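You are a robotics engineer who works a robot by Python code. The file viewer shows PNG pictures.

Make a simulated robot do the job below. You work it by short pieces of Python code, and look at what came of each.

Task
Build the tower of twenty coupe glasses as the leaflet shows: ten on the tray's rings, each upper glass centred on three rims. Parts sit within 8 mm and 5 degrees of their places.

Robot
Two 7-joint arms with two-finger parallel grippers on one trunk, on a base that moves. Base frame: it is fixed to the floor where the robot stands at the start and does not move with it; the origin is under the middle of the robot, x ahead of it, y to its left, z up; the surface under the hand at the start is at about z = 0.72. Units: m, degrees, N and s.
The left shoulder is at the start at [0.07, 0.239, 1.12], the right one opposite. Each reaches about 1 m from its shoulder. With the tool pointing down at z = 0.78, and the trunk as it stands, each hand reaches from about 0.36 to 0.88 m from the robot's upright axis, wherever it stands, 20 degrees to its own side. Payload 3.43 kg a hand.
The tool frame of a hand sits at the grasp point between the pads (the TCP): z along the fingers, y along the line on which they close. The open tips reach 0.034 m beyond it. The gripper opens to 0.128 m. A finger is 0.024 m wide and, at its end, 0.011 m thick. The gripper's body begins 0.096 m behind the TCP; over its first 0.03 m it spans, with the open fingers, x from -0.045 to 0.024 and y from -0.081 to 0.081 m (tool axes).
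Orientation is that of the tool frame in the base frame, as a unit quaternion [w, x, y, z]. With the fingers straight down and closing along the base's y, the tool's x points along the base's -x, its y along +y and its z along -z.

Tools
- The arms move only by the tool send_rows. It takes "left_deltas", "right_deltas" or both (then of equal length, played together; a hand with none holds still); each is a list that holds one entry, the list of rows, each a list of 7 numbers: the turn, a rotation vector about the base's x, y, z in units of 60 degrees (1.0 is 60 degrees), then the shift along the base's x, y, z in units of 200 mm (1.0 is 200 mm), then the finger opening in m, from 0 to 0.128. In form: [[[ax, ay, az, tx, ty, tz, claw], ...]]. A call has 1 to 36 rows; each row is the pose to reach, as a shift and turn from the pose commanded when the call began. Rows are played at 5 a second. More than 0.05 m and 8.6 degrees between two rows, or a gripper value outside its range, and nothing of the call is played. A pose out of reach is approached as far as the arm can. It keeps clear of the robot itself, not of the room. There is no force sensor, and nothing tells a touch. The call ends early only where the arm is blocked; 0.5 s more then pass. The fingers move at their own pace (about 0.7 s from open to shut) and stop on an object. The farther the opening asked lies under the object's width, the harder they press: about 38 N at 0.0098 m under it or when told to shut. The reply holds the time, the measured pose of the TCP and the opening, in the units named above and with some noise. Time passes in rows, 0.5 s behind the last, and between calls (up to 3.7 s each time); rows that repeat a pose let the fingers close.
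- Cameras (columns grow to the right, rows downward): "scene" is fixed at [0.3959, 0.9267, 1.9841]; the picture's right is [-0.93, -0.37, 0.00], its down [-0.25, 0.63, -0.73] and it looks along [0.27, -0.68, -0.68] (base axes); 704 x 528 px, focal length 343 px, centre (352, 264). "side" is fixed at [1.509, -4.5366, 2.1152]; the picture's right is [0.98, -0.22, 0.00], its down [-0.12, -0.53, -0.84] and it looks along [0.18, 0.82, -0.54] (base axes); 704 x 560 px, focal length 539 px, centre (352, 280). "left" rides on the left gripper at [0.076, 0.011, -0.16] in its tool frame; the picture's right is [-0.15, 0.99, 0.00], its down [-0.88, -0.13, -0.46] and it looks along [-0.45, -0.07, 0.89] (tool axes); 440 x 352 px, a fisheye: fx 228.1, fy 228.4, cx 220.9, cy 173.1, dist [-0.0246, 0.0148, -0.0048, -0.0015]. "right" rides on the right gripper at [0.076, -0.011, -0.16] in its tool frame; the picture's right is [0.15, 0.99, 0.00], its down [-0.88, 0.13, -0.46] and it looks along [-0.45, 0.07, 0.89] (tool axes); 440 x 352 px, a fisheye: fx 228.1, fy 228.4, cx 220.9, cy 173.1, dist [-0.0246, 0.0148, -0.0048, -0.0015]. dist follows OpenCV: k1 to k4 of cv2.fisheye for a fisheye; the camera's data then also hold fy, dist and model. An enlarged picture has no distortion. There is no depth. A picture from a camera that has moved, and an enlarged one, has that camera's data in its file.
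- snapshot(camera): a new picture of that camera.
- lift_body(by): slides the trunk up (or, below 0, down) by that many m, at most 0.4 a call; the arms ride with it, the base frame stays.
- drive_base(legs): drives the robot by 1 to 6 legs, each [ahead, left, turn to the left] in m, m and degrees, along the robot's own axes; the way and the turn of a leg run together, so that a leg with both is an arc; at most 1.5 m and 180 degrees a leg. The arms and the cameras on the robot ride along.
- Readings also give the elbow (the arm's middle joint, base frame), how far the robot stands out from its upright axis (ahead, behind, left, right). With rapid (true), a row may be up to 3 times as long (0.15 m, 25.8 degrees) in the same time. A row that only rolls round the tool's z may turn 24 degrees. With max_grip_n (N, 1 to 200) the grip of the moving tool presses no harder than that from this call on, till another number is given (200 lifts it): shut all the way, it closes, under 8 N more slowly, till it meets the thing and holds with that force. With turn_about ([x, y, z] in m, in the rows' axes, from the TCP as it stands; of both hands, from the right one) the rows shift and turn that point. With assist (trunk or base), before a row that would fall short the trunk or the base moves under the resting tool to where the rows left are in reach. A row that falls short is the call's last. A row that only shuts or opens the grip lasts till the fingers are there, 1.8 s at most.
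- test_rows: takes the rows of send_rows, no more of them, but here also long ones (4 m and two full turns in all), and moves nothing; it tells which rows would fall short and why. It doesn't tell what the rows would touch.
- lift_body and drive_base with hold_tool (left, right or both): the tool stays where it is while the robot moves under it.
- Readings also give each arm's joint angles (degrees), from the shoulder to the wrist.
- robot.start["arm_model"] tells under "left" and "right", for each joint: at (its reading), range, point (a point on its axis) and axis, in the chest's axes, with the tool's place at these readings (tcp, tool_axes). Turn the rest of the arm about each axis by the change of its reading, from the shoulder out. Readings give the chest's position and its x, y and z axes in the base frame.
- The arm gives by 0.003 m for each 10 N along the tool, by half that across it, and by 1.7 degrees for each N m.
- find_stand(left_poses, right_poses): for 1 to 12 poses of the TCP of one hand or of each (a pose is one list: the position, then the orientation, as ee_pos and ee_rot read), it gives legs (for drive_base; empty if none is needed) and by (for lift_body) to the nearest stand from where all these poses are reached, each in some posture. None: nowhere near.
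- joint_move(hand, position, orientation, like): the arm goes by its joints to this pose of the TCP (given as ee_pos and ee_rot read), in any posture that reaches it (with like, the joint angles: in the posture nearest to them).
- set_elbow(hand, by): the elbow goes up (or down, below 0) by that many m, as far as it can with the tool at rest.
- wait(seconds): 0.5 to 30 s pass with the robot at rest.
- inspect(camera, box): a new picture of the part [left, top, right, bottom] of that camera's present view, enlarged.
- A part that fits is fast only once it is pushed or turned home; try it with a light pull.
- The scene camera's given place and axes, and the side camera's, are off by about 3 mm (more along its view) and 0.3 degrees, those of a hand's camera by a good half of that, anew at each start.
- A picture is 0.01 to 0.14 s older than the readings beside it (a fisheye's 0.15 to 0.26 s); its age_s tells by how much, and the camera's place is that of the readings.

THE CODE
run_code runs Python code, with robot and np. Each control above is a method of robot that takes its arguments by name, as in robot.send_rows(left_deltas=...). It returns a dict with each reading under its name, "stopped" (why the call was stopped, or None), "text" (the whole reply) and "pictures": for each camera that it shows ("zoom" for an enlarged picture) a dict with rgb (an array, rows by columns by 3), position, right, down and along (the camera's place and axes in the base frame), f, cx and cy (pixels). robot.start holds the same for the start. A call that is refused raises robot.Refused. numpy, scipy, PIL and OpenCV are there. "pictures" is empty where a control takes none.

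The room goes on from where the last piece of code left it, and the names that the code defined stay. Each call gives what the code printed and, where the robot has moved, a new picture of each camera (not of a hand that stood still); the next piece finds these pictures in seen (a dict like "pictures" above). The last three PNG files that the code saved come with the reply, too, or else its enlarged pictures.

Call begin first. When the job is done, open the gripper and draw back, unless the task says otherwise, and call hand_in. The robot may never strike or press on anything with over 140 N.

Request:
begin()

```text
The code runs in /workdir/runs/start0.
clock: 0.0
left_ee_pos: [0.4968, 0.1585, 1.0545]
left_ee_rot: [0.0, 0.0, 1.0, 0.001]
left_gripper_width: 0.1279
left_joint angles: [91.3, 34.4, -62.0, 116.7, -75.3, 114.9, -94.2]
left_elbow: [0.4382, 0.4592, 1.1449]
right_ee_pos: [0.479, -0.2094, 1.0522]
right_ee_rot: [-0.001, 0.001, 1.0, -0.001]
right_gripper_width: 0.1279
right_joint angles: [90.5, 41.9, -60.2, 121.3, -73.1, 115.1, -96.7]
right_elbow: [0.4086, -0.504, 1.1381]
trunk travel left (down, up): [-0.6, 0.34]
robot x, y, heading: [0.0032, 0.0011, -0.2]
stands out: [0.549, 0.299, 0.538, 0.587]
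chest position: [0.0049, -0.0001, 1.1193]
chest axes: [[1.0, 0.0, -0.0041], [0.0, 1.0, 0.0002], [0.0041, -0.0002, 1.0]]
at 0 s; pictures: scene, right, left, side
```

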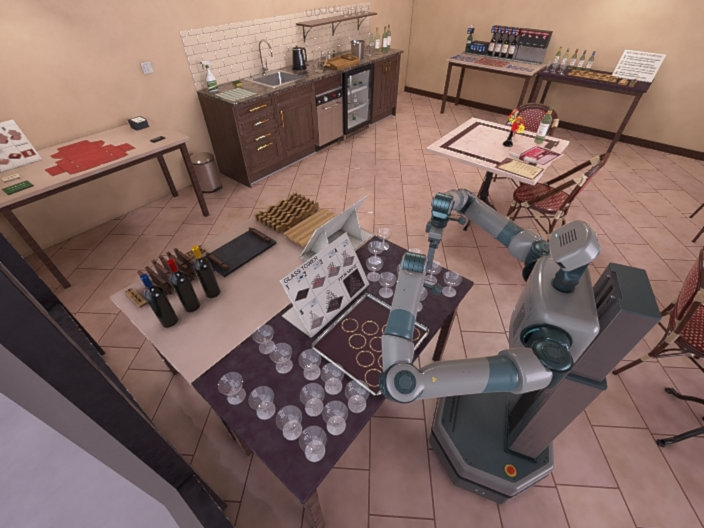

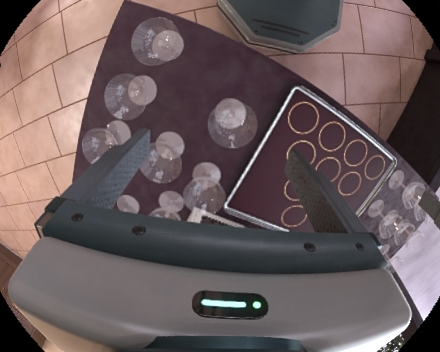

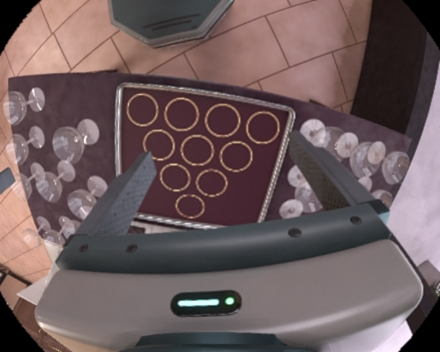

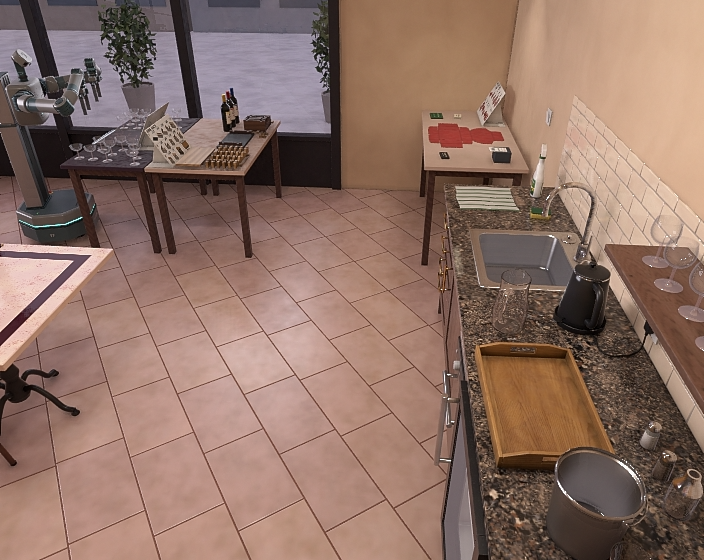

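```python
from PIL import Image
import cv2, json, time
def save(p,name,scale=1):
    im=Image.fromarray(np.asarray(p['rgb'] if isinstance(p,dict) else p).astype(np.uint8))
    if scale!=1: im=im.resize((int(im.width*scale),int(im.height*scale)),Image.LANCZOS)
    im.save(name)
print(robot.start.keys())
print({k:(v if k!='rgb' else v.shape) for k,v in robot.start['pictures']['left'].items()})
print(robot.start['arm_model'])
r=robot.inspect(camera='scene',box=[270,225,380,340]); save(r['pictures']['zoom'],'a.png')
print({k:(v if k!='rgb' else v.shape) for k,v in r['pictures']['zoom'].items()})
r=robot.inspect(camera='scene',box=[200,310,400,470]); save(r['pictures']['zoom'],'b.png')
r=robot.inspect(camera='side',box=[50,90,200,190]); save(r['pictures']['zoom'],'c.png')
print(r['text'])
```

```text
dict_keys(['stopped', 'text', 'clock', 'left_ee_pos', 'left_ee_rot', 'left_gripper_width', 'left_joint angles', 'left_elbow', 'right_ee_pos', 'right_ee_rot', 'right_gripper_width', 'right_joint angles', 'right_elbow', 'trunk travel left (down, up)', 'robot x, y, heading', 'stands out', 'chest position', 'chest axes', 'pictures', 'arm_model'])
{'position': array([0.4222, 0.1709, 1.214 ]), 'right': array([ 0.1448,  0.9895, -0.0017]), 'down': array([ 0.881 , -0.1282,  0.4555]), 'along': array([ 0.4506, -0.0675, -0.8902]), 'f': 228.1, 'cx': 220.9, 'cy': 173.1, 'fy': 228.4, 'dist': array([-0.0246,  0.0148, -0.0048, -0.0015]), 'model': 'fisheye', 'age_s': 0.218, 'rgb': (352, 440, 3)}
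{'left': {'at': [91.34, 34.38, -62.02, 116.69, -75.3, 114.88, -94.17], 'range': [[-66.0, 170.0], [-23.0, 147.0], [-147.0, 147.0], [2.0, 144.0], [-164.0, 164.0], [-115.0, 115.0], [-172.0, 172.0]], 'point': [[0.0654, 0.1635, 0.0006], [0.0654, 0.2397, 0.0006], [0.1714, 0.3123, 0.0035], [0.4347, 0.4578, 0.026], [0.4727, 0.3662, 0.0791], [0.4872, 0.1591, 0.1755], [0.4875, 0.1591, 0.1205]], 'axis': [[0.0, -1.0, 0.0002], [-0.0274, 0.0002, 0.9996], [-0.825, -0.5648, -0.0225], [0.2891, -0.3874, -0.8754], [-0.0633, 0.9047, -0.4213], [0.9973, 0.0731, 0.0071], [-0.0071, 0.0, 1.0]], 'slides': [False, False, False, False, False, False, False], 'tcp': [0.4888, 0.1591, -0.0605], 'tool_axes': [[-1.0, -0.0004, -0.0071], [-0.0004, 1.0, 0.0], [0.0071, 0.0, -1.0]]}, 'right': {'at': [90.49, 41.91, -60.25, 121.34, -73.1, 115.13, -96.7], 'range': [[-66.0, 170.0], [-23.0, 147.0], [-147.0, 147.0], [2.0, 144.0], [-164.0, 164.0], [-115.0, 115.0], [-172.0, 172.0]], 'point': [[0.0654, -0.163, 0.0007], [0.0654, -0.2392, 0.0007], [0.161, -0.325, 0.0019], [0.4029, -0.5043, 0.0212], [0.4445, -0.4151, 0.0758], [0.468, -0.2092, 0.1731], [0.4684, -0.2092, 0.1181]], 'axis': [[0.0, -1.0, 0.0002], [0.0127, -0.0002, -0.9999], [0.7441, -0.668, 0.0096], [-0.3425, -0.3691, 0.864], [0.1029, 0.8993, 0.425], [-0.9931, 0.117, -0.0072], [0.0072, -0.0004, -1.0]], 'slides': [False, False, False, False, False, False, False], 'tcp': [0.4697, -0.2093, -0.0629], 'tool_axes': [[-1.0, 0.0004, -0.0072], [0.0004, 1.0, -0.0004], [0.0072, -0.0004, -1.0]]}}
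{'position': array([0.3959, 0.9267, 1.9841]), 'right': array([-0.9306, -0.366 ,  0.    ]), 'down': array([-0.2486,  0.6322, -0.7339]), 'along': array([ 0.2686, -0.6829, -0.6793]), 'f': 1576.1, 'cx': 476.0, 'cy': 179.1, 'age_s': 0.053, 'rgb': (528, 704, 3)}
4.69 times; it has an f, cx and cy of its own
at 0 s; pictures: a.png, b.png, c.png
```

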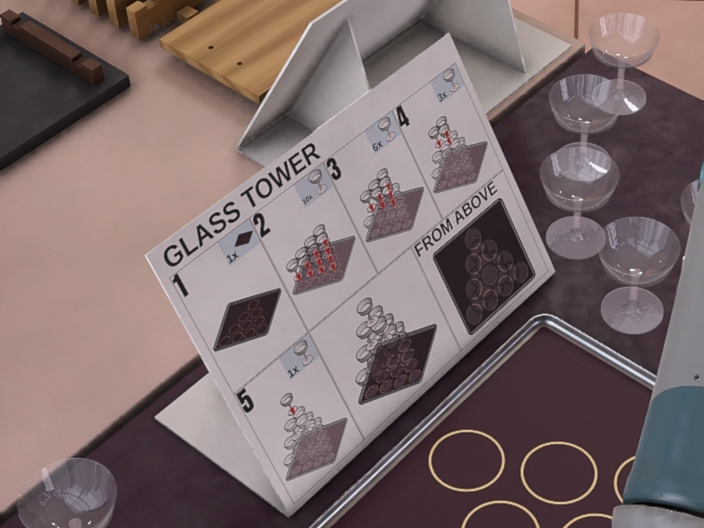

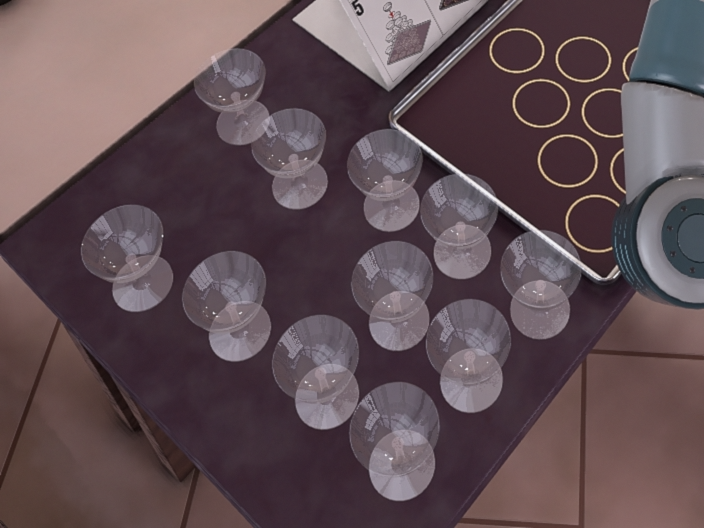

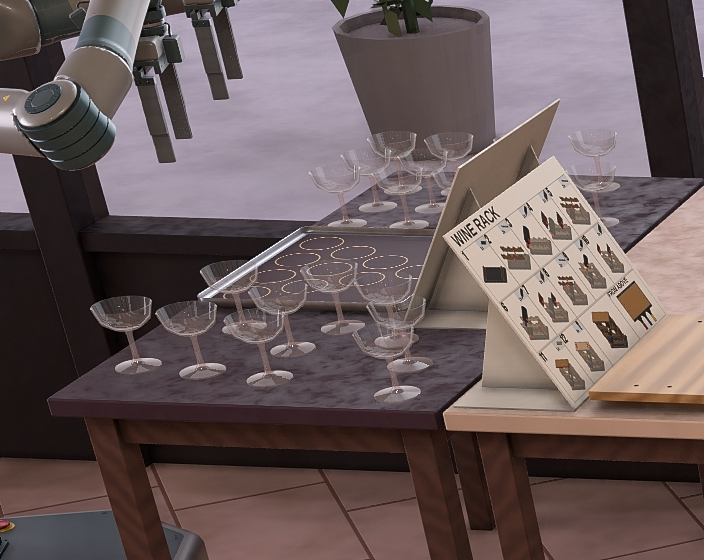

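```python
Z={}
r=robot.inspect(camera='left',box=[100,70,310,238]); Z['l0']=r['pictures']['zoom']; save(Z['l0'],'a.png')
r=robot.inspect(camera='right',box=[60,5,300,230]); Z['r0']=r['pictures']['zoom'];save(Z['r0'],'b.png')
r=robot.inspect(camera='scene',box=[355,215,475,305]); Z['s0']=r['pictures']['zoom'];save(Z['s0'],'c.png')
for k in Z: print({k:(v if k!='rgb' else v.shape) for k,v in Z[k].items()})
```

```text
{'position': array([0.4222, 0.1709, 1.214 ]), 'right': array([ 0.1448,  0.9895, -0.0017]), 'down': array([ 0.881 , -0.1282,  0.4555]), 'along': array([ 0.4506, -0.0675, -0.8902]), 'f': 402.2, 'cx': 259.2, 'cy': 264.4, 'age_s': 0.218, 'rgb': (440, 440, 3)}
{'position': array([ 0.403 , -0.2204,  1.2115]), 'right': array([-0.1468,  0.9892,  0.001 ]), 'down': array([0.8806, 0.1301, 0.4556]), 'along': array([ 0.4506,  0.0678, -0.8902]), 'f': 269.6, 'cx': 315.8, 'cy': 342.3, 'age_s': 0.231, 'rgb': (440, 440, 3)}
{'position': array([0.3959, 0.9267, 1.9841]), 'right': array([-0.9306, -0.366 ,  0.    ]), 'down': array([-0.2486,  0.6322, -0.7339]), 'along': array([ 0.2686, -0.6829, -0.6793]), 'f': 2014.0, 'cx': -17.6, 'cy': 287.5, 'age_s': 0.053, 'rgb': (528, 704, 3)}
at 0 s; pictures: a.png, b.png, c.png
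```

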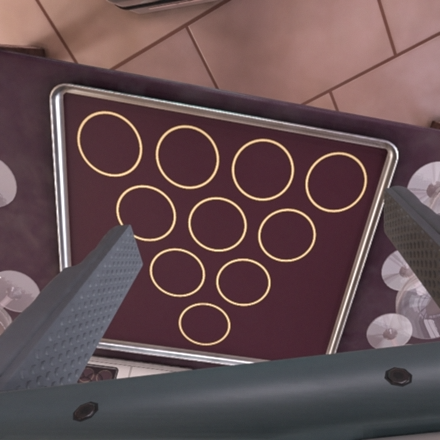

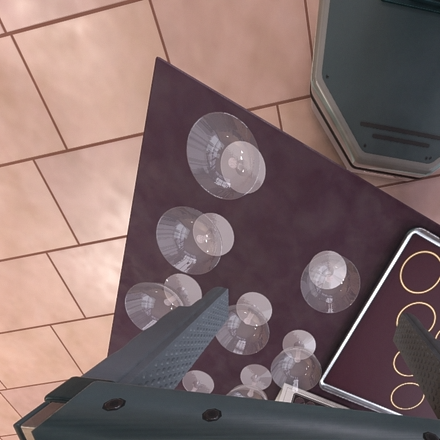

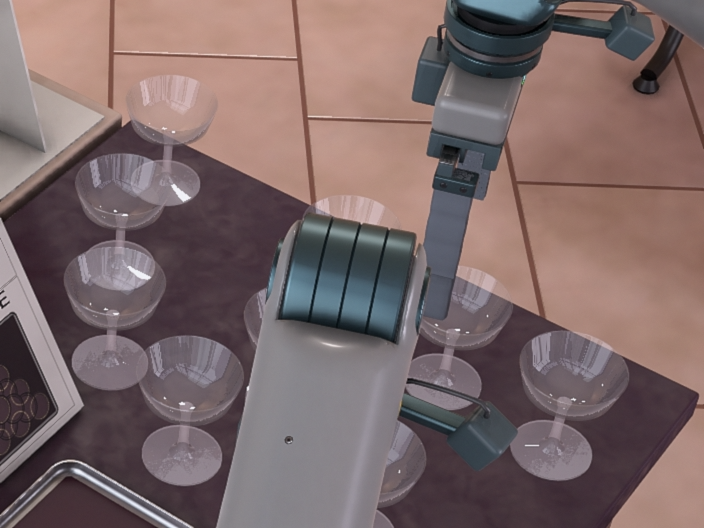

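```python
lib = r'''
import numpy as np, cv2
from PIL import Image
from scipy.spatial.transform import Rotation as Rot
from scipy.optimize import least_squares
from scipy.ndimage import map_coordinates, gaussian_filter
def camR(p):
    M=np.array([p['right'],p['down'],p['along']],float)
    U,S,Vt=np.linalg.svd(M); return U@Vt
def proj(p,P):
    P=np.asarray(P,float); sh=P.shape[:-1]
    Q=(P.reshape(-1,3)-np.asarray(p['position']))@camR(p).T
    if p.get('model')=='fisheye':
        r=np.hypot(Q[:,0],Q[:,1])+1e-12; th=np.arctan2(r,Q[:,2]); k=p['dist']
        td=th*(1+k[0]*th**2+k[1]*th**4+k[2]*th**6+k[3]*th**8)
        u=p['f']*td*Q[:,0]/r+p['cx']; v=p['fy']*td*Q[:,1]/r+p['cy']
    else:
        u=p['f']*Q[:,0]/Q[:,2]+p['cx']; v=p['f']*Q[:,1]/Q[:,2]+p['cy']
    return np.stack([u,v],-1).reshape(sh+(2,))
def ray(p,uv):
    uv=np.asarray(uv,float); sh=uv.shape[:-1]; uv=uv.reshape(-1,2)
    x=(uv[:,0]-p['cx'])/p['f']; y=(uv[:,1]-p['cy'])/p.get('fy',p['f'])
    if p.get('model')=='fisheye':
        td=np.hypot(x,y)+1e-12; th=td.copy(); k=p['dist']
        for i in range(10): th=td/(1+k[0]*th**2+k[1]*th**4+k[2]*th**6+k[3]*th**8)
        d=np.stack([np.sin(th)*x/td,np.sin(th)*y/td,np.cos(th)],-1)
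    else:
        d=np.stack([x,y,np.ones_like(x)],-1); d/=np.linalg.norm(d,axis=1,keepdims=True)
    return (d@camR(p)).reshape(sh+(3,))
def onz(p,uv,z):
    d=ray(p,uv); c=np.asarray(p['position'])
    t=(z-c[2])/d[...,2]
    return c+d*t[...,None]
def tri(obs):
    A=np.zeros((3,3)); b=np.zeros(3)
    for p,uv in obs:
        d=ray(p,uv); M=np.eye(3)-np.outer(d,d); A+=M; b+=M@np.asarray(p['position'])
    X=np.linalg.solve(A,b)
    return X,[np.round(proj(p,X)-np.asarray(uv),1) for p,uv in obs]
def topview(p,z,x0,x1,y0,y1,res=0.001):
    # picture up = +x, left = +y
    xs=np.arange(x1,x0,-res); ys=np.arange(y1,y0,-res)
    X,Y=np.meshgrid(xs,ys,indexing='ij')
    uv=proj(p,np.stack([X,Y,np.full_like(X,z)],-1)).astype(np.float32)
    return cv2.remap(np.ascontiguousarray(p['rgb']),uv[...,0],uv[...,1],cv2.INTER_CUBIC)
def save(p,name,scale=1):
    im=Image.fromarray(np.asarray(p['rgb'] if isinstance(p,dict) else p).astype(np.uint8))
    if scale!=1: im=im.resize((int(im.width*scale),int(im.height*scale)),Image.LANCZOS)
    im.save(name)
def q2R(q): return Rot.from_quat([q[1],q[2],q[3],q[0]])
def R2q(R):
    q=R.as_quat(); return [float(q[3]),float(q[0]),float(q[1]),float(q[2])]
def circ(c,r,n=72):
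    a=np.linspace(0,2*np.pi,n,endpoint=False)
    return np.stack([c[0]+r*np.cos(a),c[1]+r*np.sin(a),np.full(n,c[2])],-1)
'''
open('lib.py','w').write(lib); exec(lib)
S0=robot.start['pictures']
def grid(im,x0,x1,y0,y1,res,step=0.1):
    im=im.copy()
    for x in np.arange(np.ceil(x0/step)*step,x1,step):
        v=int((x1-x)/res); cv2.line(im,(0,v),(im.shape[1],v),(0,255,0),1); cv2.putText(im,'%.1f'%x,(2,v-2),0,0.45,(255,255,0),1)
    for y in np.arange(np.ceil(y0/step)*step,y1,step):
        u=int((y1-y)/res); cv2.line(im,(u,0),(u,im.shape[0]),(0,255,0),1); cv2.putText(im,'%.1f'%y,(u+2,12),0,0.45,(255,255,0),1)
    return im
b=(0.1,1.25,-0.7,0.8,0.0014)
for n,k in zip('abc',['scene','left','right']):
    save(grid(topview(S0[k],0.72,*b),*b),n+'.png')
```

```text
at 0 s; pictures: a.png, b.png, c.png
```

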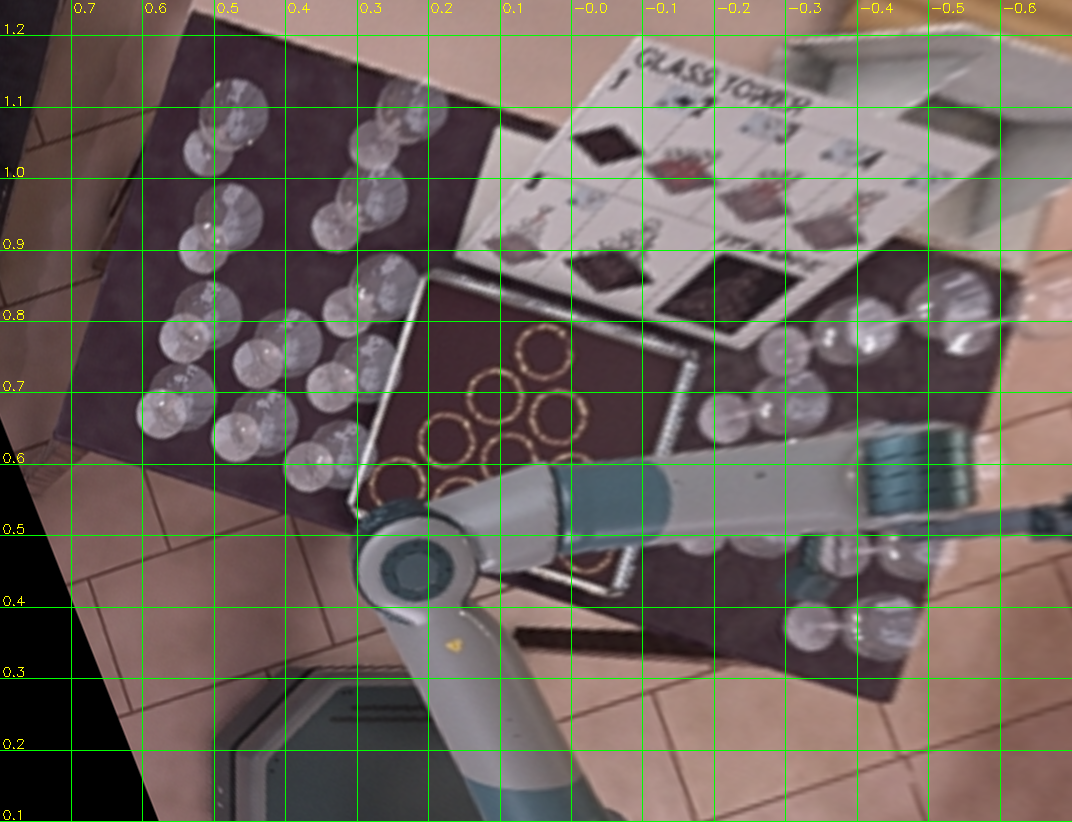

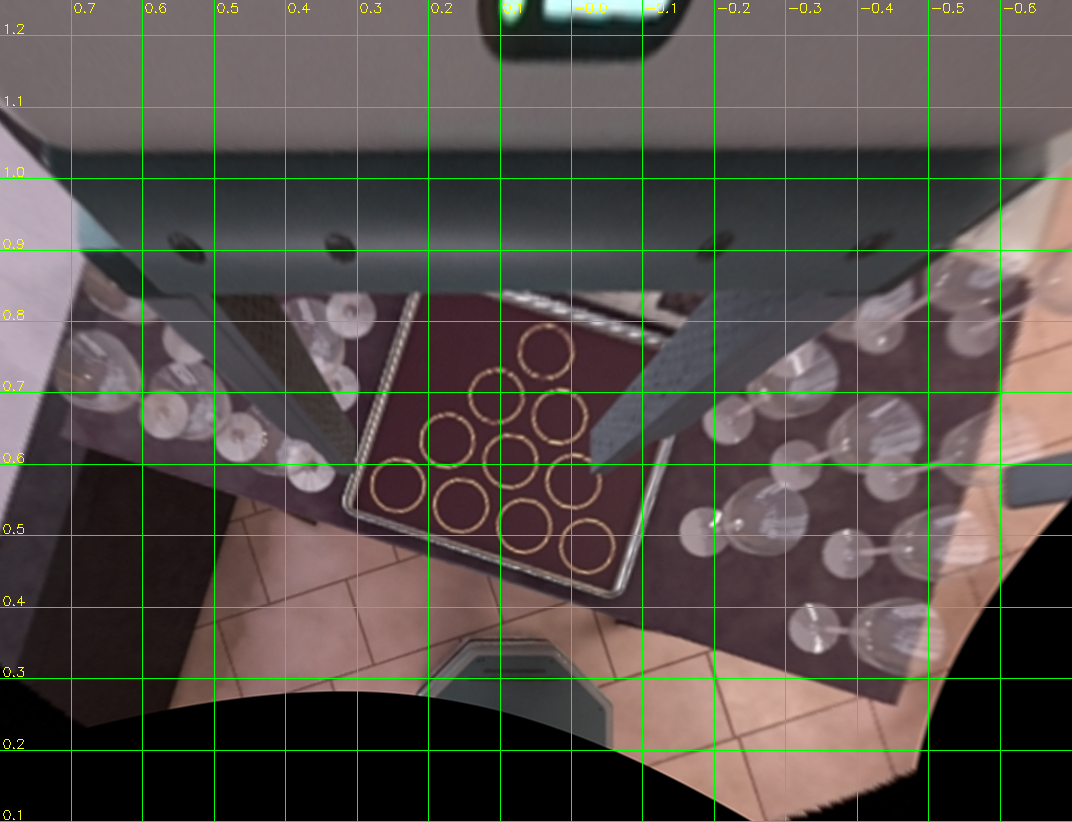

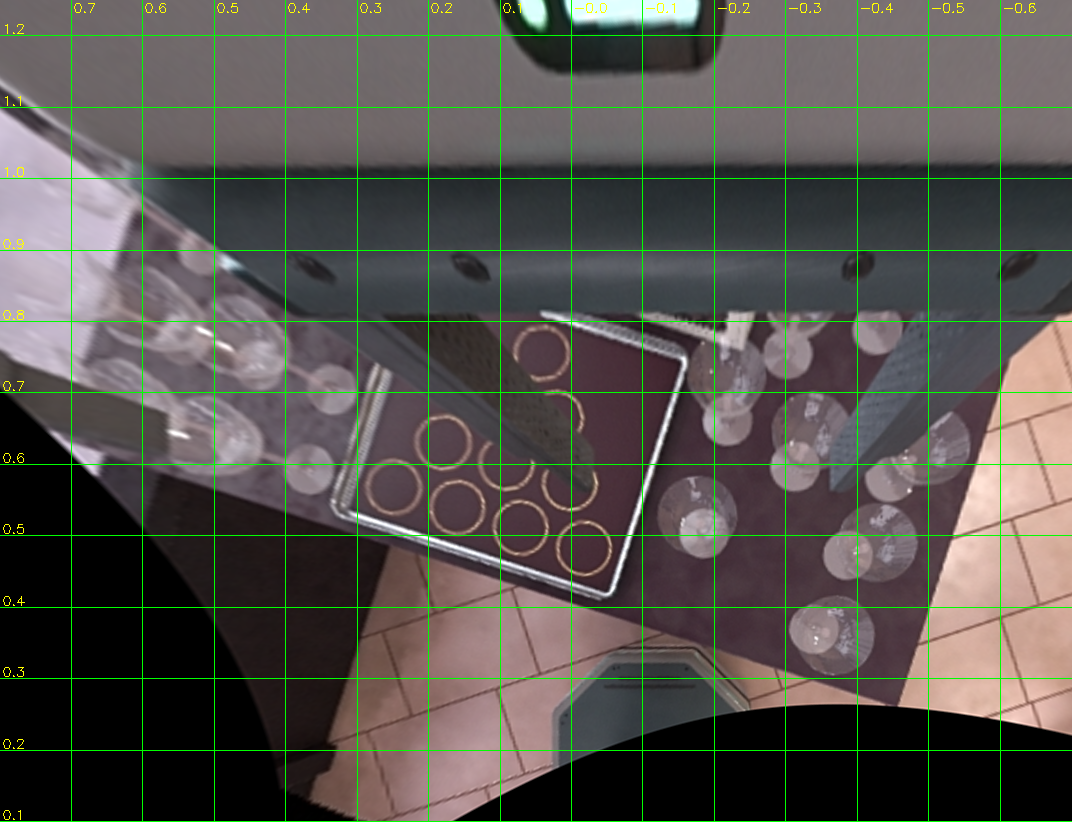

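```python
G0={'L1':(0.596,0.367),'L2':(0.636,0.467),'L3':(0.667,0.573),'L4':(0.708,0.335),'L5':(0.74,0.44),'L6':(0.777,0.542),'L7':(0.813,0.312),'L8':(0.903,0.514),'L9':(0.932,0.328),'L10':(1.038,0.508),'L11':(1.045,0.275),
'R1':(0.503,-0.187),'R2':(0.37,-0.338),'R3':(0.474,-0.387),'R4':(0.597,-0.314),'R5':(0.58,-0.447),'R6':(0.662,-0.216),'R7':(0.756,-0.30),'R8':(0.79,-0.427),'R9':(0.785,-0.56)}
def zoom_at(cam,P,half,pic=None):
    p=pic or seen.get(cam) or S0[cam]
    u,v=proj(p,P); H,W=p['rgb'].shape[:2]
    u=np.clip(u,half,W-half); v=np.clip(v,half,H-half)
    r=robot.inspect(camera=cam,box=[int(u-half),int(v-half),int(u+half),int(v+half)])
    return r['pictures']['zoom']
try: seen
except NameError: seen={}
Z['side1']=zoom_at('side',[0.45,-0.35,0.77],30)
Z['r1']=zoom_at('right',[0.37,-0.338,0.78],38)
Z['r2']=zoom_at('left',[0.37,-0.338,0.78],38)
Z['sc1']=zoom_at('scene',[0.37,-0.338,0.78],30)
for k in ['side1','r1','r2','sc1']: print(Z[k]['f'],Z[k]['rgb'].shape)
save(Z['side1'],'a.png',1.5); save(Z['r1'],'b.png',2); save(Z['r2'],'c.png',2)
```

```text
5027.7 (560, 704, 3)
751.3 (440, 440, 3)
434.7 (440, 440, 3)
3020.9 (528, 704, 3)
at 0 s; pictures: a.png, b.png, c.png
```

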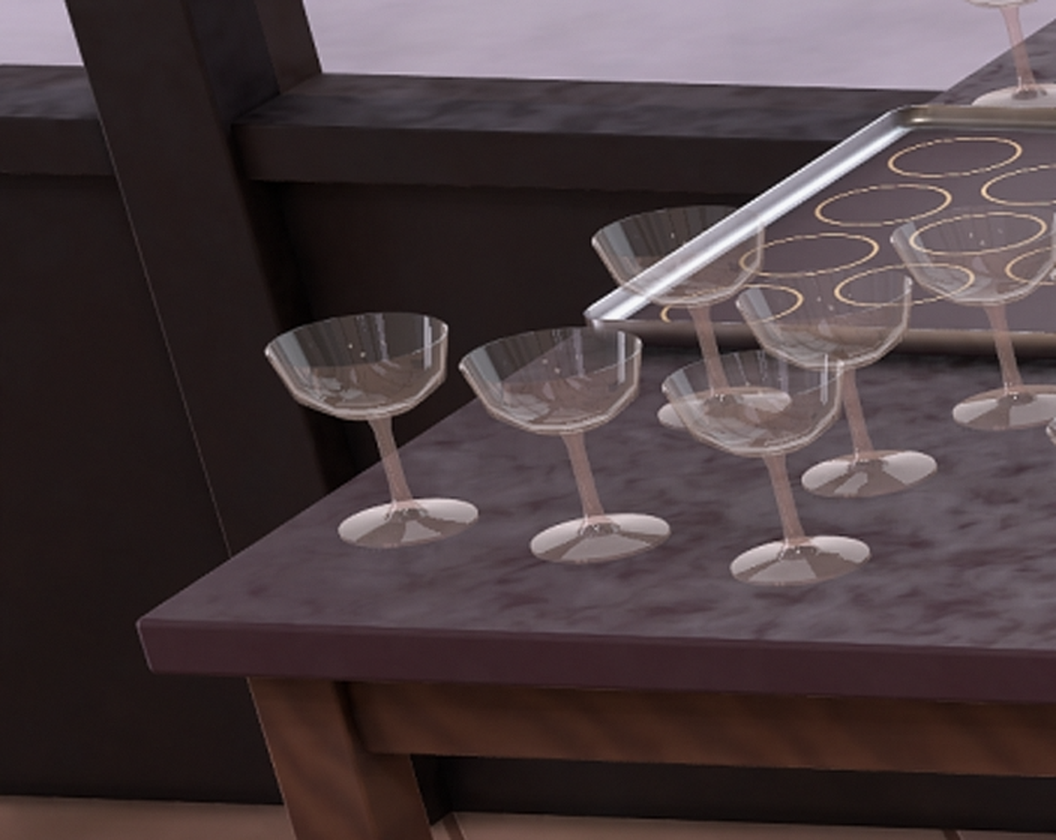

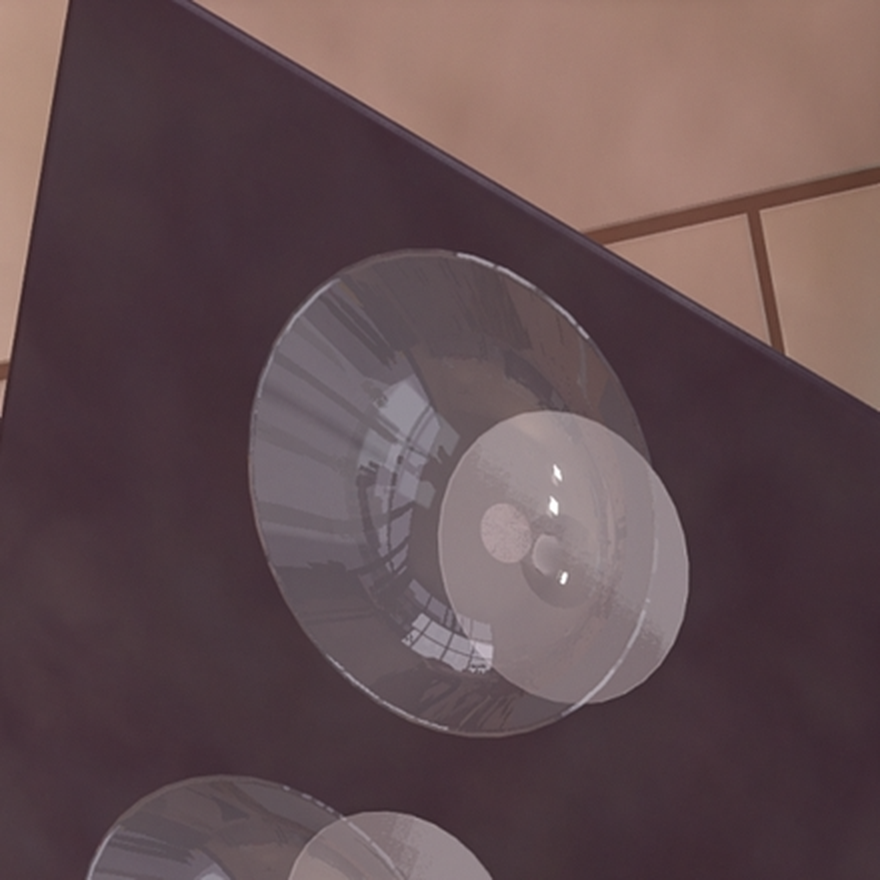

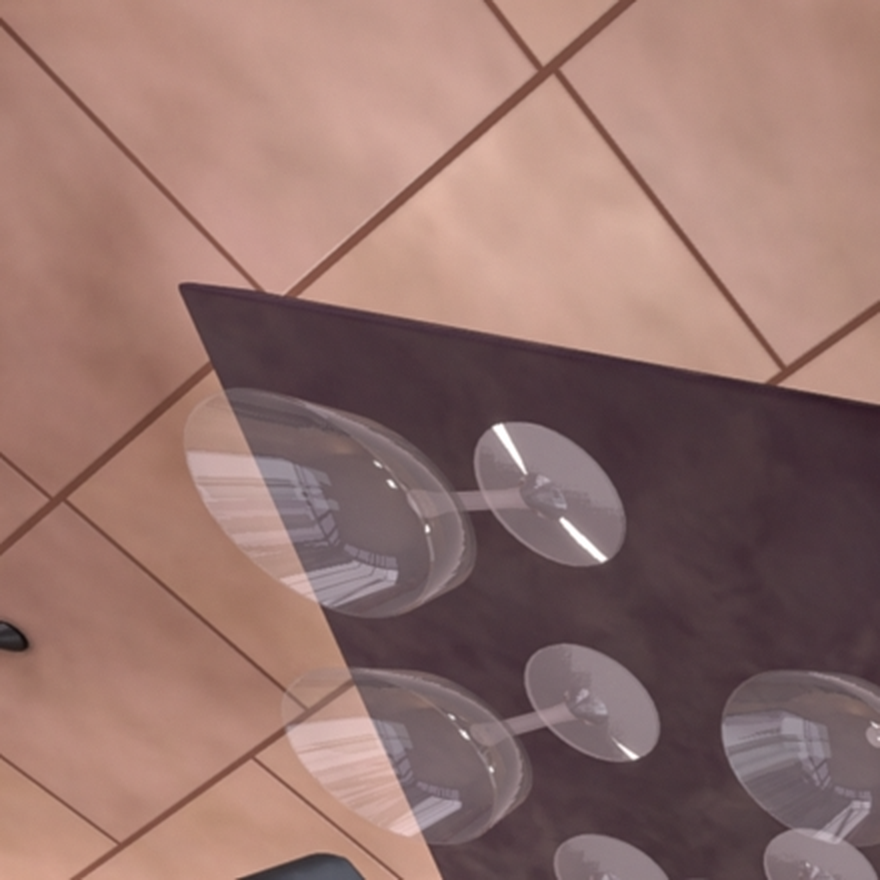

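```python
lib2 = r'''
def gray(p):
    if '_g' not in p: p['_g']=gaussian_filter(np.asarray(p['rgb'],float).mean(2),0.7)
    return p['_g']
def edgepts(p,c,r,w=0.004,n=120,mode='in',thr=2.0):
    """edge points (pixels) near circle; mode 'in': inside brighter; 'abs'; 'ridge'"""
    g=gray(p); H,W=g.shape
    a=np.linspace(0,2*np.pi,n,endpoint=False)
    P0=np.stack([c[0]+r*np.cos(a),c[1]+r*np.sin(a),np.full(n,c[2])],-1)
    uv=proj(p,P0); t=np.roll(uv,-1,0)-np.roll(uv,1,0); t/=np.linalg.norm(t,axis=1,keepdims=True)+1e-12
    nr=np.stack([t[:,1],-t[:,0]],-1); ce=uv.mean(0)
    nr*=np.sign(((uv-ce)*nr).sum(1))[:,None]
    sc=np.linalg.norm(uv-ce,axis=1).max()/r
    wp=max(2.5,w*sc); s=np.arange(-wp,wp+0.01,0.25)
    pts=uv[:,None,:]+s[None,:,None]*nr[:,None,:]
    prof=0
    for k in (-1.5,0,1.5):
        q=pts+k*t[:,None,:]; prof=prof+map_coordinates(g,[q[...,1],q[...,0]],order=1,mode='nearest')/3
    ok=(pts[...,0].min(1)>1)&(pts[...,0].max(1)<W-2)&(pts[...,1].min(1)>1)&(pts[...,1].max(1)<H-2)
    if mode=='ridge': d=prof-np.median(prof,axis=1,keepdims=True)
    else:
        d=-np.gradient(prof,0.25,axis=1)
        if mode=='abs': d=np.abs(d)
    i=d.argmax(1); val=d[np.arange(n),i]
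    ok&=(val>thr)&(i>0)&(i<len(s)-1)
    return pts[np.arange(n),i][ok]
def fitc(pts2,c0,r0=None,fixr=True,sc=0.0005):
    x0=[c0[0],c0[1]]+([] if fixr else [r0])
    f=lambda x: np.hypot(pts2[:,0]-x[0],pts2[:,1]-x[1])-(r0 if fixr else x[2])
    s=least_squares(f,x0,loss='cauchy',f_scale=sc,x_scale=0.001)
    e=f(s.x); return s.x,int((np.abs(e)<0.0007).sum())
def fitcircle(p,c,r,fixr=True,mode='in',ws=(0.006,0.003,0.0015),thr=2.0):
    c=np.array(c,float)
    for w in ws:
        e=edgepts(p,c,r,w,mode=mode,thr=thr)
        if len(e)<12: return c,r,0
        x,n=fitc(onz(p,e,c[2]),c,r,fixr,sc=w/4)
        c[:2]=x[:2]
        if not fixr: r=x[2]
    return c,r,n
def draw(p,circles,scale=2,col=(0,255,0),dots=True):
    im=cv2.resize(np.ascontiguousarray(p['rgb']),None,fx=scale,fy=scale,interpolation=cv2.INTER_CUBIC)
    for c,r in circles:
        for u,v in (proj(p,circ(c,r,48))+0.5)*scale-0.5:
            if abs(u)<1e4 and abs(v)<1e4: cv2.circle(im,(int(round(u)),int(round(v))),1,col,-1)
    return im
'''
open('lib2.py','w').write(lib2); exec(lib2)
for k in ['r1','r2','sc1']:
    for z in (0.722,0.726):
        print(k,z,fitcircle(Z[k],[0.368,-0.339,z],0.035,False))
# rim by hand points
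pts=np.array([(430,249),(320,290),(252,420),(275,570),(370,700),(480,737),(580,708),(645,610),(640,430),(585,330)])/2
for z in (0.82,0.83,0.84,0.85):
    P=onz(Z['r1'],pts,z); print(z,fitc(P,P.mean(0),0.045,False))
pts=np.array([(240,388),(195,410),(184,450),(220,530),(290,590),(370,617),(420,590),(436,540),(400,470),(310,405)])/2
for z in (0.82,0.83,0.84,0.85):
    P=onz(Z['r2'],pts,z); print(z,fitc(P,P.mean(0),0.045,False))
RG=np.array([(0.571,0.243),(0.543,0.155),(0.514,0.066),(0.486,-0.022),(0.634,0.174),(0.605,0.086),(0.577,-0.002),(0.696,0.106),(0.668,0.017),(0.758,0.036)])
for c in RG:
    print(fitcircle(Z['l0'],[c[0],c[1],0.724],0.038,False,'ridge',thr=20))
```

```text
r1 0.722 (array([ 0.37036931, -0.33764264,  0.722     ]), np.float64(0.03406752347384294), 119)
r1 0.726 (array([ 0.37063259, -0.33668117,  0.726     ]), np.float64(0.0337915576386731), 119)
r2 0.722 (array([ 0.37296018, -0.33707899,  0.722     ]), np.float64(0.034747795561239504), 108)
r2 0.726 (array([ 0.37334356, -0.33297317,  0.726     ]), np.float64(0.03444803594749124), 109)
sc1 0.722 (array([ 0.37192629, -0.330315  ,  0.722     ]), np.float64(0.034524723122948194), 109)
sc1 0.726 (array([ 0.36584999, -0.33779746,  0.726     ]), np.float64(0.03675580884548879), 14)
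0.82 (array([ 0.37043113, -0.33725843,  0.04377093]), 10)
0.83 (array([ 0.3712622 , -0.33427304,  0.0426522 ]), 10)
0.84 (array([ 0.37209333, -0.33128766,  0.04153349]), 10)
0.85 (array([ 0.37292451, -0.3283023 ,  0.04041481]), 10)
0.82 (array([ 0.37395305, -0.33640921,  0.04480742]), 6)
0.83 (array([ 0.37517128, -0.32354085,  0.04367178]), 6)
0.84 (array([ 0.37638941, -0.31067239,  0.04253604]), 6)
0.85 (array([ 0.37760747, -0.29780373,  0.04140015]), 6)
(array([0.57126014, 0.24393042, 0.724     ]), np.float64(0.03634151882379625), 120)
(array([0.5430346 , 0.15634738, 0.724     ]), np.float64(0.03633442909409428), 120)
(array([0.51467835, 0.06861713, 0.724     ]), np.float64(0.036385043571900665), 120)
(array([ 0.48634583, -0.01920365,  0.724     ]), np.float64(0.03641689251520424), 120)
(array([0.63309148, 0.17551422, 0.724     ]), np.float64(0.03634661576543969), 120)
(array([0.60485754, 0.08782898, 0.724     ]), np.float64(0.03640145278414709), 120)
(array([5.76482637e-01, 3.13784648e-05, 7.24000000e-01]), np.float64(0.03638650591538125), 109)
(array([0.69494945, 0.10710374, 0.724     ]), np.float64(0.03636260063298955), 120)
(array([0.6667156 , 0.01928695, 0.724     ]), np.float64(0.036364472943890384), 120)
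(array([0.75705684, 0.03851644, 0.724     ]), np.float64(0.03640528668782207), 120)
at 0 s; pictures: none, as the robot has not moved
```

```python
PSI=np.radians(-17.9)
TU=np.array([np.cos(PSI),np.sin(PSI)]); TV=np.array([-np.sin(PSI),np.cos(PSI)])
def uv_(P): P=np.asarray(P); return np.round([P[:2]@TU,P[:2]@TV]+list(P[2:]),3)
def xy_(u,v): return u*TU+v*TV
zs=robot.inspect(camera='scene',box=[270,225,380,340])['pictures']['zoom']
zd=robot.inspect(camera='side',box=[50,90,200,190])['pictures']['zoom']
print('leaflet top left',[ (uv_(X),e) for X,e in [tri([(zs,(146,254)),(zd,(559,99))])]])
print('leaflet top right',[ (uv_(X),e) for X,e in [tri([(zs,(448,33)),(zd,(470,153))])]])
for px in [(290,516),(555,272),(155,417)]: print('leaflet foot',uv_(onz(zs,px,0.72)))
print('wine leaflet top',[ (uv_(X),e) for X,e in [tri([(S0['scene'],(368,196)),(zd,(444,236))])]])
for px in [(240,528),(170,445),(20,255),(60,290)]: print('wall base',uv_(onz(S0['scene'],px,0.0)))
for px in [(303,503),(192,384),(474,283)]: print('table',uv_(onz(S0['scene'],px,0.72)))
rs=[robot.wait(seconds=0.5) for i in range(6)]
for r in rs: print(r['clock'],r['left_ee_pos'],r['left_ee_rot'],r['right_ee_pos'],r['robot x, y, heading'],r['left_gripper_width'])
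r=robot.snapshot(camera='left'); print(r.keys()); print(r['text'])
save(robot.inspect(camera='scene',box=[400,220,680,520])['pictures']['zoom'],'a.png')
save(robot.inspect(camera='side',box=[0,40,200,260])['pictures']['zoom'],'b.png')
```

```text
leaflet top left [(array([0.946, 0.429, 0.982]), [array([-2.1, -0.9]), array([-1. ,  0.6])])]
leaflet top right [(array([0.946, 0.029, 0.996]), [array([-13.3,  -4.1]), array([-8.7,  3.2])])]
leaflet foot [0.794 0.429 0.72 ]
leaflet foot [0.794 0.01  0.72 ]
leaflet foot [0.985 0.429 0.72 ]
wine leaflet top [(array([ 1.063, -0.317,  0.978]), [array([-0.1, -0. ]), array([-0.4,  0.1])])]
wall base [0.708 1.073 0.   ]
wall base [1.298 1.089 0.   ]
wall base [ 3.773  1.101 -0.   ]
wall base [3.036 1.036 0.   ]
table [0.385 0.885 0.72 ]
table [1.004 0.884 0.72 ]
table [ 0.385 -0.337  0.72 ]
0.5 [0.4967, 0.1589, 1.0546] [0.0, 0.0, 1.0, 0.001] [0.4788, -0.2091, 1.0523] [0.0032, 0.0011, -0.2] 0.1279
1.0 [0.4967, 0.1589, 1.0547] [0.0, 0.0, 1.0, 0.001] [0.4789, -0.2091, 1.0523] [0.0032, 0.0011, -0.2] 0.1279
1.5 [0.4967, 0.1589, 1.0547] [0.0, 0.0, 1.0, 0.001] [0.4788, -0.2091, 1.0523] [0.0032, 0.0011, -0.2] 0.1279
2.0 [0.4967, 0.1589, 1.0546] [0.0, 0.0, 1.0, 0.001] [0.4789, -0.2091, 1.0523] [0.0032, 0.0011, -0.2] 0.1279
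2.5 [0.4967, 0.1589, 1.0546] [0.0, 0.0, 1.0, 0.001] [0.4789, -0.2091, 1.0523] [0.0032, 0.0011, -0.2] 0.1279
3.1 [0.4967, 0.1589, 1.0546] [0.0, 0.0, 1.0, 0.001] [0.4789, -0.2091, 1.0523] [0.0032, 0.0011, -0.2] 0.1279
dict_keys(['stopped', 'text', 'taken', 'pictures'])
taken
at 3 s; pictures: scene, side, a.png, b.png
```

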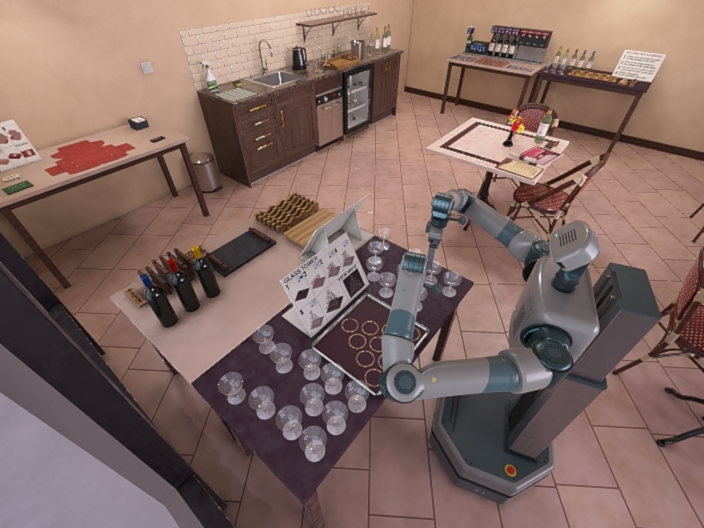

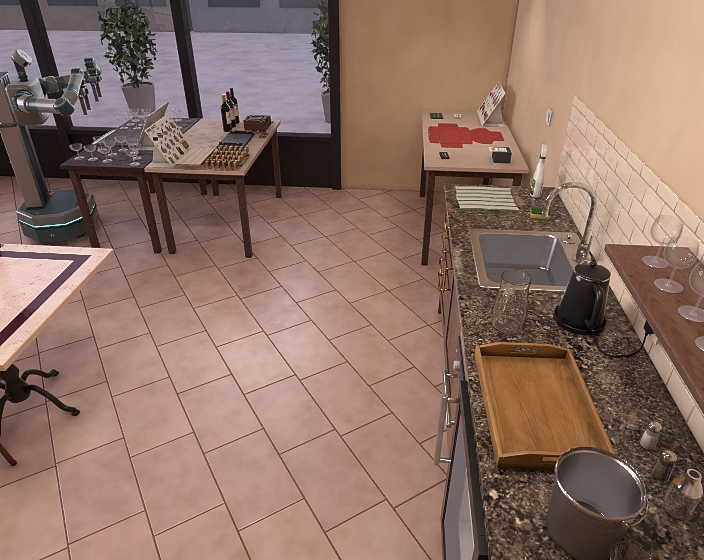

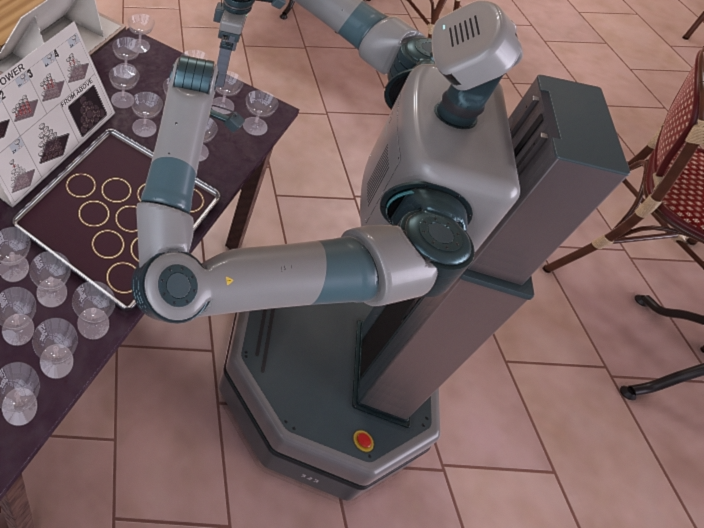

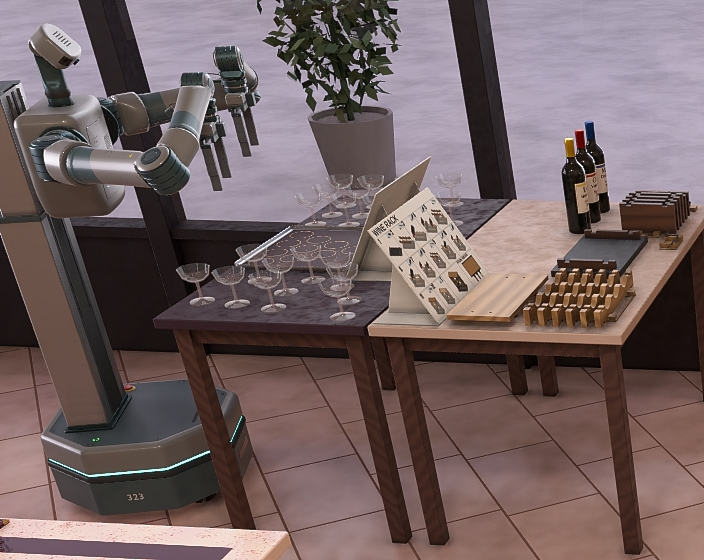

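```python
ST={}
def upd(r):
    for k,v in r.items():
        if k not in('pictures','text'): ST[k]=v
    if r.get('stopped'): print('STOPPED:',r['stopped'],'|',r['text'][-400:])
    return r
r=upd(robot.lift_body(by=0.08))
r=upd(robot.drive_base(legs=[[0,0,-17.7],[0.037,0.25,0]]))
print(r['text'])
```

```text
clock: 7.9
left_ee_pos: [0.6304, 0.2198, 1.134]
left_ee_rot: [-0.001, 0.154, 0.988, 0.0]
left_gripper_width: 0.1279
left_joint angles: [91.3, 34.5, -62.1, 116.7, -75.3, 114.8, -94.2]
left_elbow: [0.6649, 0.5213, 1.2249]
right_ee_pos: [0.5011, -0.125, 1.1332]
right_ee_rot: [-0.001, 0.155, 0.988, 0.0]
right_gripper_width: 0.1279
right_joint angles: [90.3, 41.8, -60.2, 121.4, -73.1, 115.2, -96.6]
right_elbow: [0.3397, -0.3831, 1.2181]
trunk travel left (down, up): [-0.681, 0.259]
robot x, y, heading: [0.1046, 0.2201, -17.9]
stands out: [0.549, 0.299, 0.54, 0.585]
chest position: [0.114, 0.219, 1.1999]
chest axes: [[0.9522, -0.3055, -0.0043], [0.3055, 0.9522, -0.0008], [0.0043, -0.0006, 1.0]]
at 8 s; pictures: scene, right, left, side
```

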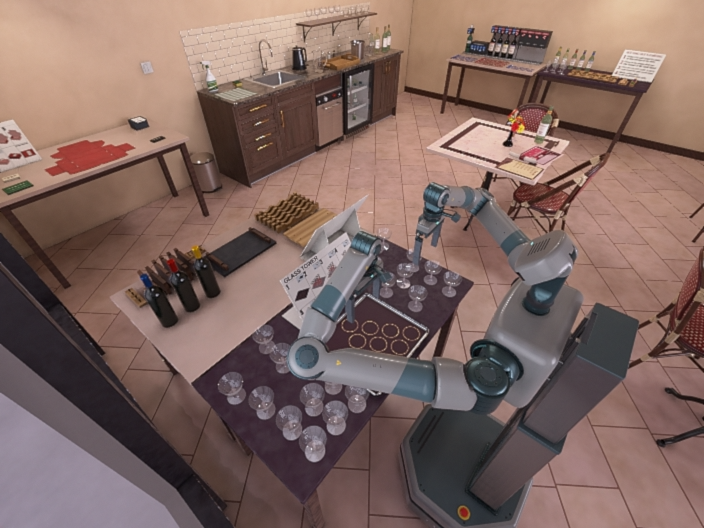

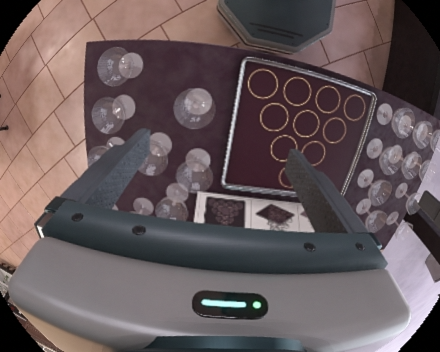

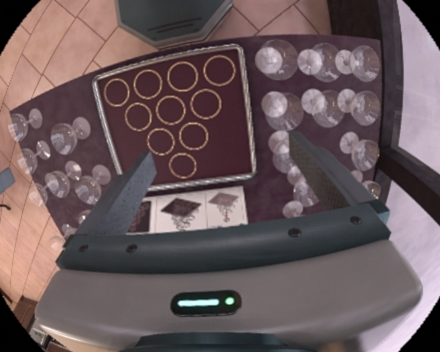

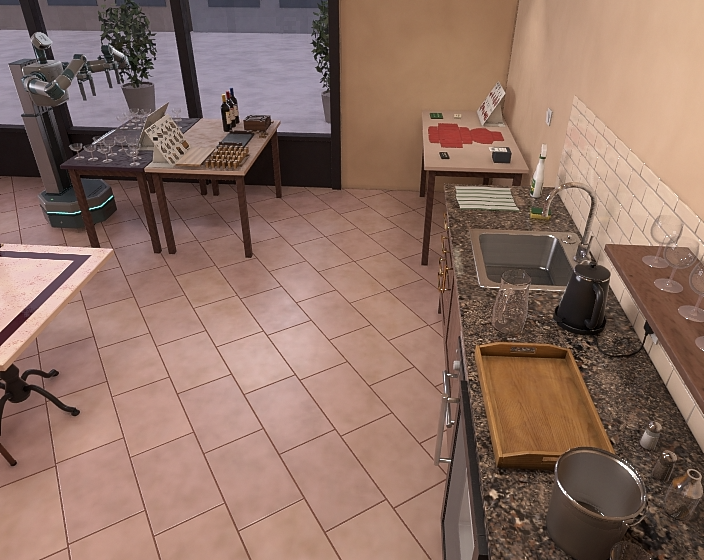

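```python
lib3 = r'''
R0=Rot.from_quat([0,1,0,0])
def Rd(yaw): return Rot.from_euler('z',PSI+np.radians(yaw))*R0
def P_(u,v,z): return np.array([*xy_(u,v),z])
def pose(h): return np.array(ST[h+'_ee_pos'],float),q2R(ST[h+'_ee_rot'])
def yaw_of(R):
    x=R.apply([-1,0,0]); return (np.degrees(np.arctan2(x[1],x[0])-PSI)+180)%360-180
def mkrows(h,pos,R,g,v=0.15,w=35,hold=0,nmin=1):
    p,Rc=pose(h)
    d=np.asarray(pos)-p; rv=np.zeros(3) if R is None else (R*Rc.inv()).as_rotvec()
    ang=np.degrees(np.linalg.norm(rv)); L=np.linalg.norm(d)
    n=int(max(nmin,np.ceil(1.57*L/(v*0.2)),np.ceil(1.57*ang/(w*0.2))))
    if n>36-hold: n=36-hold
    s=(1-np.cos(np.pi*np.arange(1,n+1)/n))/2
    s=list(s)+[1.0]*hold
    return [[*map(float,np.degrees(rv)*k/60),*map(float,d*k/0.2),float(g)] for k in s]
def move(h,pos,R=None,g=None,v=0.2,w=40,hold=0,nmin=1,test=False,**kw):
    if g is None: g=GR[h]
    rows=mkrows(h,pos,R,g,v,w,hold,nmin)
    if test: return robot.test_rows(**{h+'_deltas':[rows]})
    GR[h]=g
    r=upd(robot.send_rows(**{h+'_deltas':[rows]},**kw))
    p,Rc=pose(h); e=np.linalg.norm(p-pos)
    if r.get('stopped') or e>0.004:
        raise RuntimeError('move off by %.4f: %s'%(e,r['text']))
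    return r
def settle(h,pos,R,tol=0.0003,n=3):
    for i in range(n):
        upd(robot.wait(seconds=0.5))
        p,Rc=pose(h)
        if np.linalg.norm(p-pos)<tol and np.degrees((R*Rc.inv()).magnitude())<0.25: return
        move(h,pos,R,hold=1)
def tag(p,h):
    p=dict(p); p['hand']=h; p['tp'],p['tR']=pose(h); p['q']=np.array(ST[h+'_joint angles']); return p
def snap(h):
    return tag(robot.snapshot(camera=h)['pictures'][h],h)
def insp(h,box):
    return tag(robot.inspect(camera=h,box=[int(b) for b in box])['pictures']['zoom'],h)
def boxof(p,P,m=4,minhalf=37):
    uv=proj(p,np.asarray(P).reshape(-1,3)); lo=uv.min(0)-m; hi=uv.max(0)+m
    H,W=p['rgb'].shape[:2]
    c=(lo+hi)/2; hf=np.maximum((hi-lo)/2,minhalf)
    return [max(0,c[0]-hf[0]),max(0,c[1]-hf[1]),min(W,c[0]+hf[0]),min(H,c[1]+hf[1])]
def status(h):
    p,R=pose(h); z=R.apply([0,0,1])
    print(h,'uvz',np.round([p[:2]@TU,p[:2]@TV,p[2]],4),'yaw %.1f tilt %.2f'%(yaw_of(R),np.degrees(np.arccos(-z[2]))),'w',ST[h+'_gripper_width'],'elbow',uv_(ST[h+'_elbow']),'q',ST[h+'_joint angles'],'chest z',ST['chest position'][2])
'''
open('lib3.py','w').write(lib3); exec(lib3)
GR={'left':0.128,'right':0.128}
RING0=np.array([(0.57126,0.24393),(0.54303,0.15635),(0.51468,0.06862),(0.48635,-0.0192),(0.63309,0.17551),(0.60486,0.08783),(0.57648,0.00003),(0.69495,0.10710),(0.66672,0.01929),(0.75706,0.03852)])
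print(move('left',P_(0.6,0.3,1.02),Rd(0),test=True))
move('right',P_(0.48,-0.12,1.08),Rd(0)); status('right')
CAL={'left':[],'right':[]}
def calshot(h,u,v,z,yaw,R=None):
    R=Rd(yaw) if R is None else R
    move(h,P_(u,v,z),R); upd(robot.wait(seconds=0.7)); status(h)
    s=snap(h); zz=insp(h,[90,10,350,220])
    CAL[h].append((s,zz))
calshot('left',0.6,0.3,1.02,0)
calshot('left',0.6,0.28,0.90,0)
save(CAL['left'][0][1],'a.png',1.5); save(CAL['left'][1][1],'b.png',1.5)
```

```text
{'stopped': None, 'text': 'every row is in reach', 'every row is in reach': '', 'pictures': {}}
right uvz [ 0.479  -0.1201  1.0787] yaw 0.1 tilt 0.11 w 0.1279 elbow [ 0.285 -0.385  1.223] q [94.0, 69.0, -73.6, 127.5, -76.3, 104.9, -119.5] chest z 1.2017
Traceback (most recent call last):
  File "code8", line 60, in <module>
    calshot('left',0.6,0.3,1.02,0)
    ~~~~~~~^^^^^^^^^^^^^^^^^^^^^^^
  File "code8", line 57, in calshot
    move(h,P_(u,v,z),R); upd(robot.wait(seconds=0.7)); status(h)
    ~~~~^^^^^^^^^^^^^^^
RuntimeError: move off by 0.0054: clock: 13.1
left_ee_pos: [0.6589, 0.1043, 1.021]
left_ee_rot: [-0.001, 0.155, 0.988, 0.0]
left_gripper_width: 0.1279
left_joint angles: [92.5, 24.1, -84.3, 105.1, -86.2, 95.9, -98.7]
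left_elbow: [0.6787, 0.4412, 1.2264]
right_ee_pos: [0.4188, -0.2615, 1.0788]
right_ee_rot: [-0.001, 0.155, 0.988, 0.001]
right_gripper_width: 0.1279
right_joint angles: [95.0, 69.1, -74.9, 127.6, -76.3, 104.4, -119.5]
right_elbow: [0.1558, -0.4531, 1.2269]
left joints allow a turn about the tool's z of: [70.0, -270.0]
trunk travel left (down, up): [-0.681, 0.259]
robot x, y, heading: [0.1046, 0.22, -17.9]
stands out: [0.606, 0.299, 0.449, 0.706]
chest position: [0.1132, 0.217, 1.2024]
chest axes: [[0.9521, -0.3059, -0.0038], [0.3059, 0.9521, 0.0012], [0.0033, -0.0023, 1.0]]
at 13 s; pictures: scene, right, left, side
```

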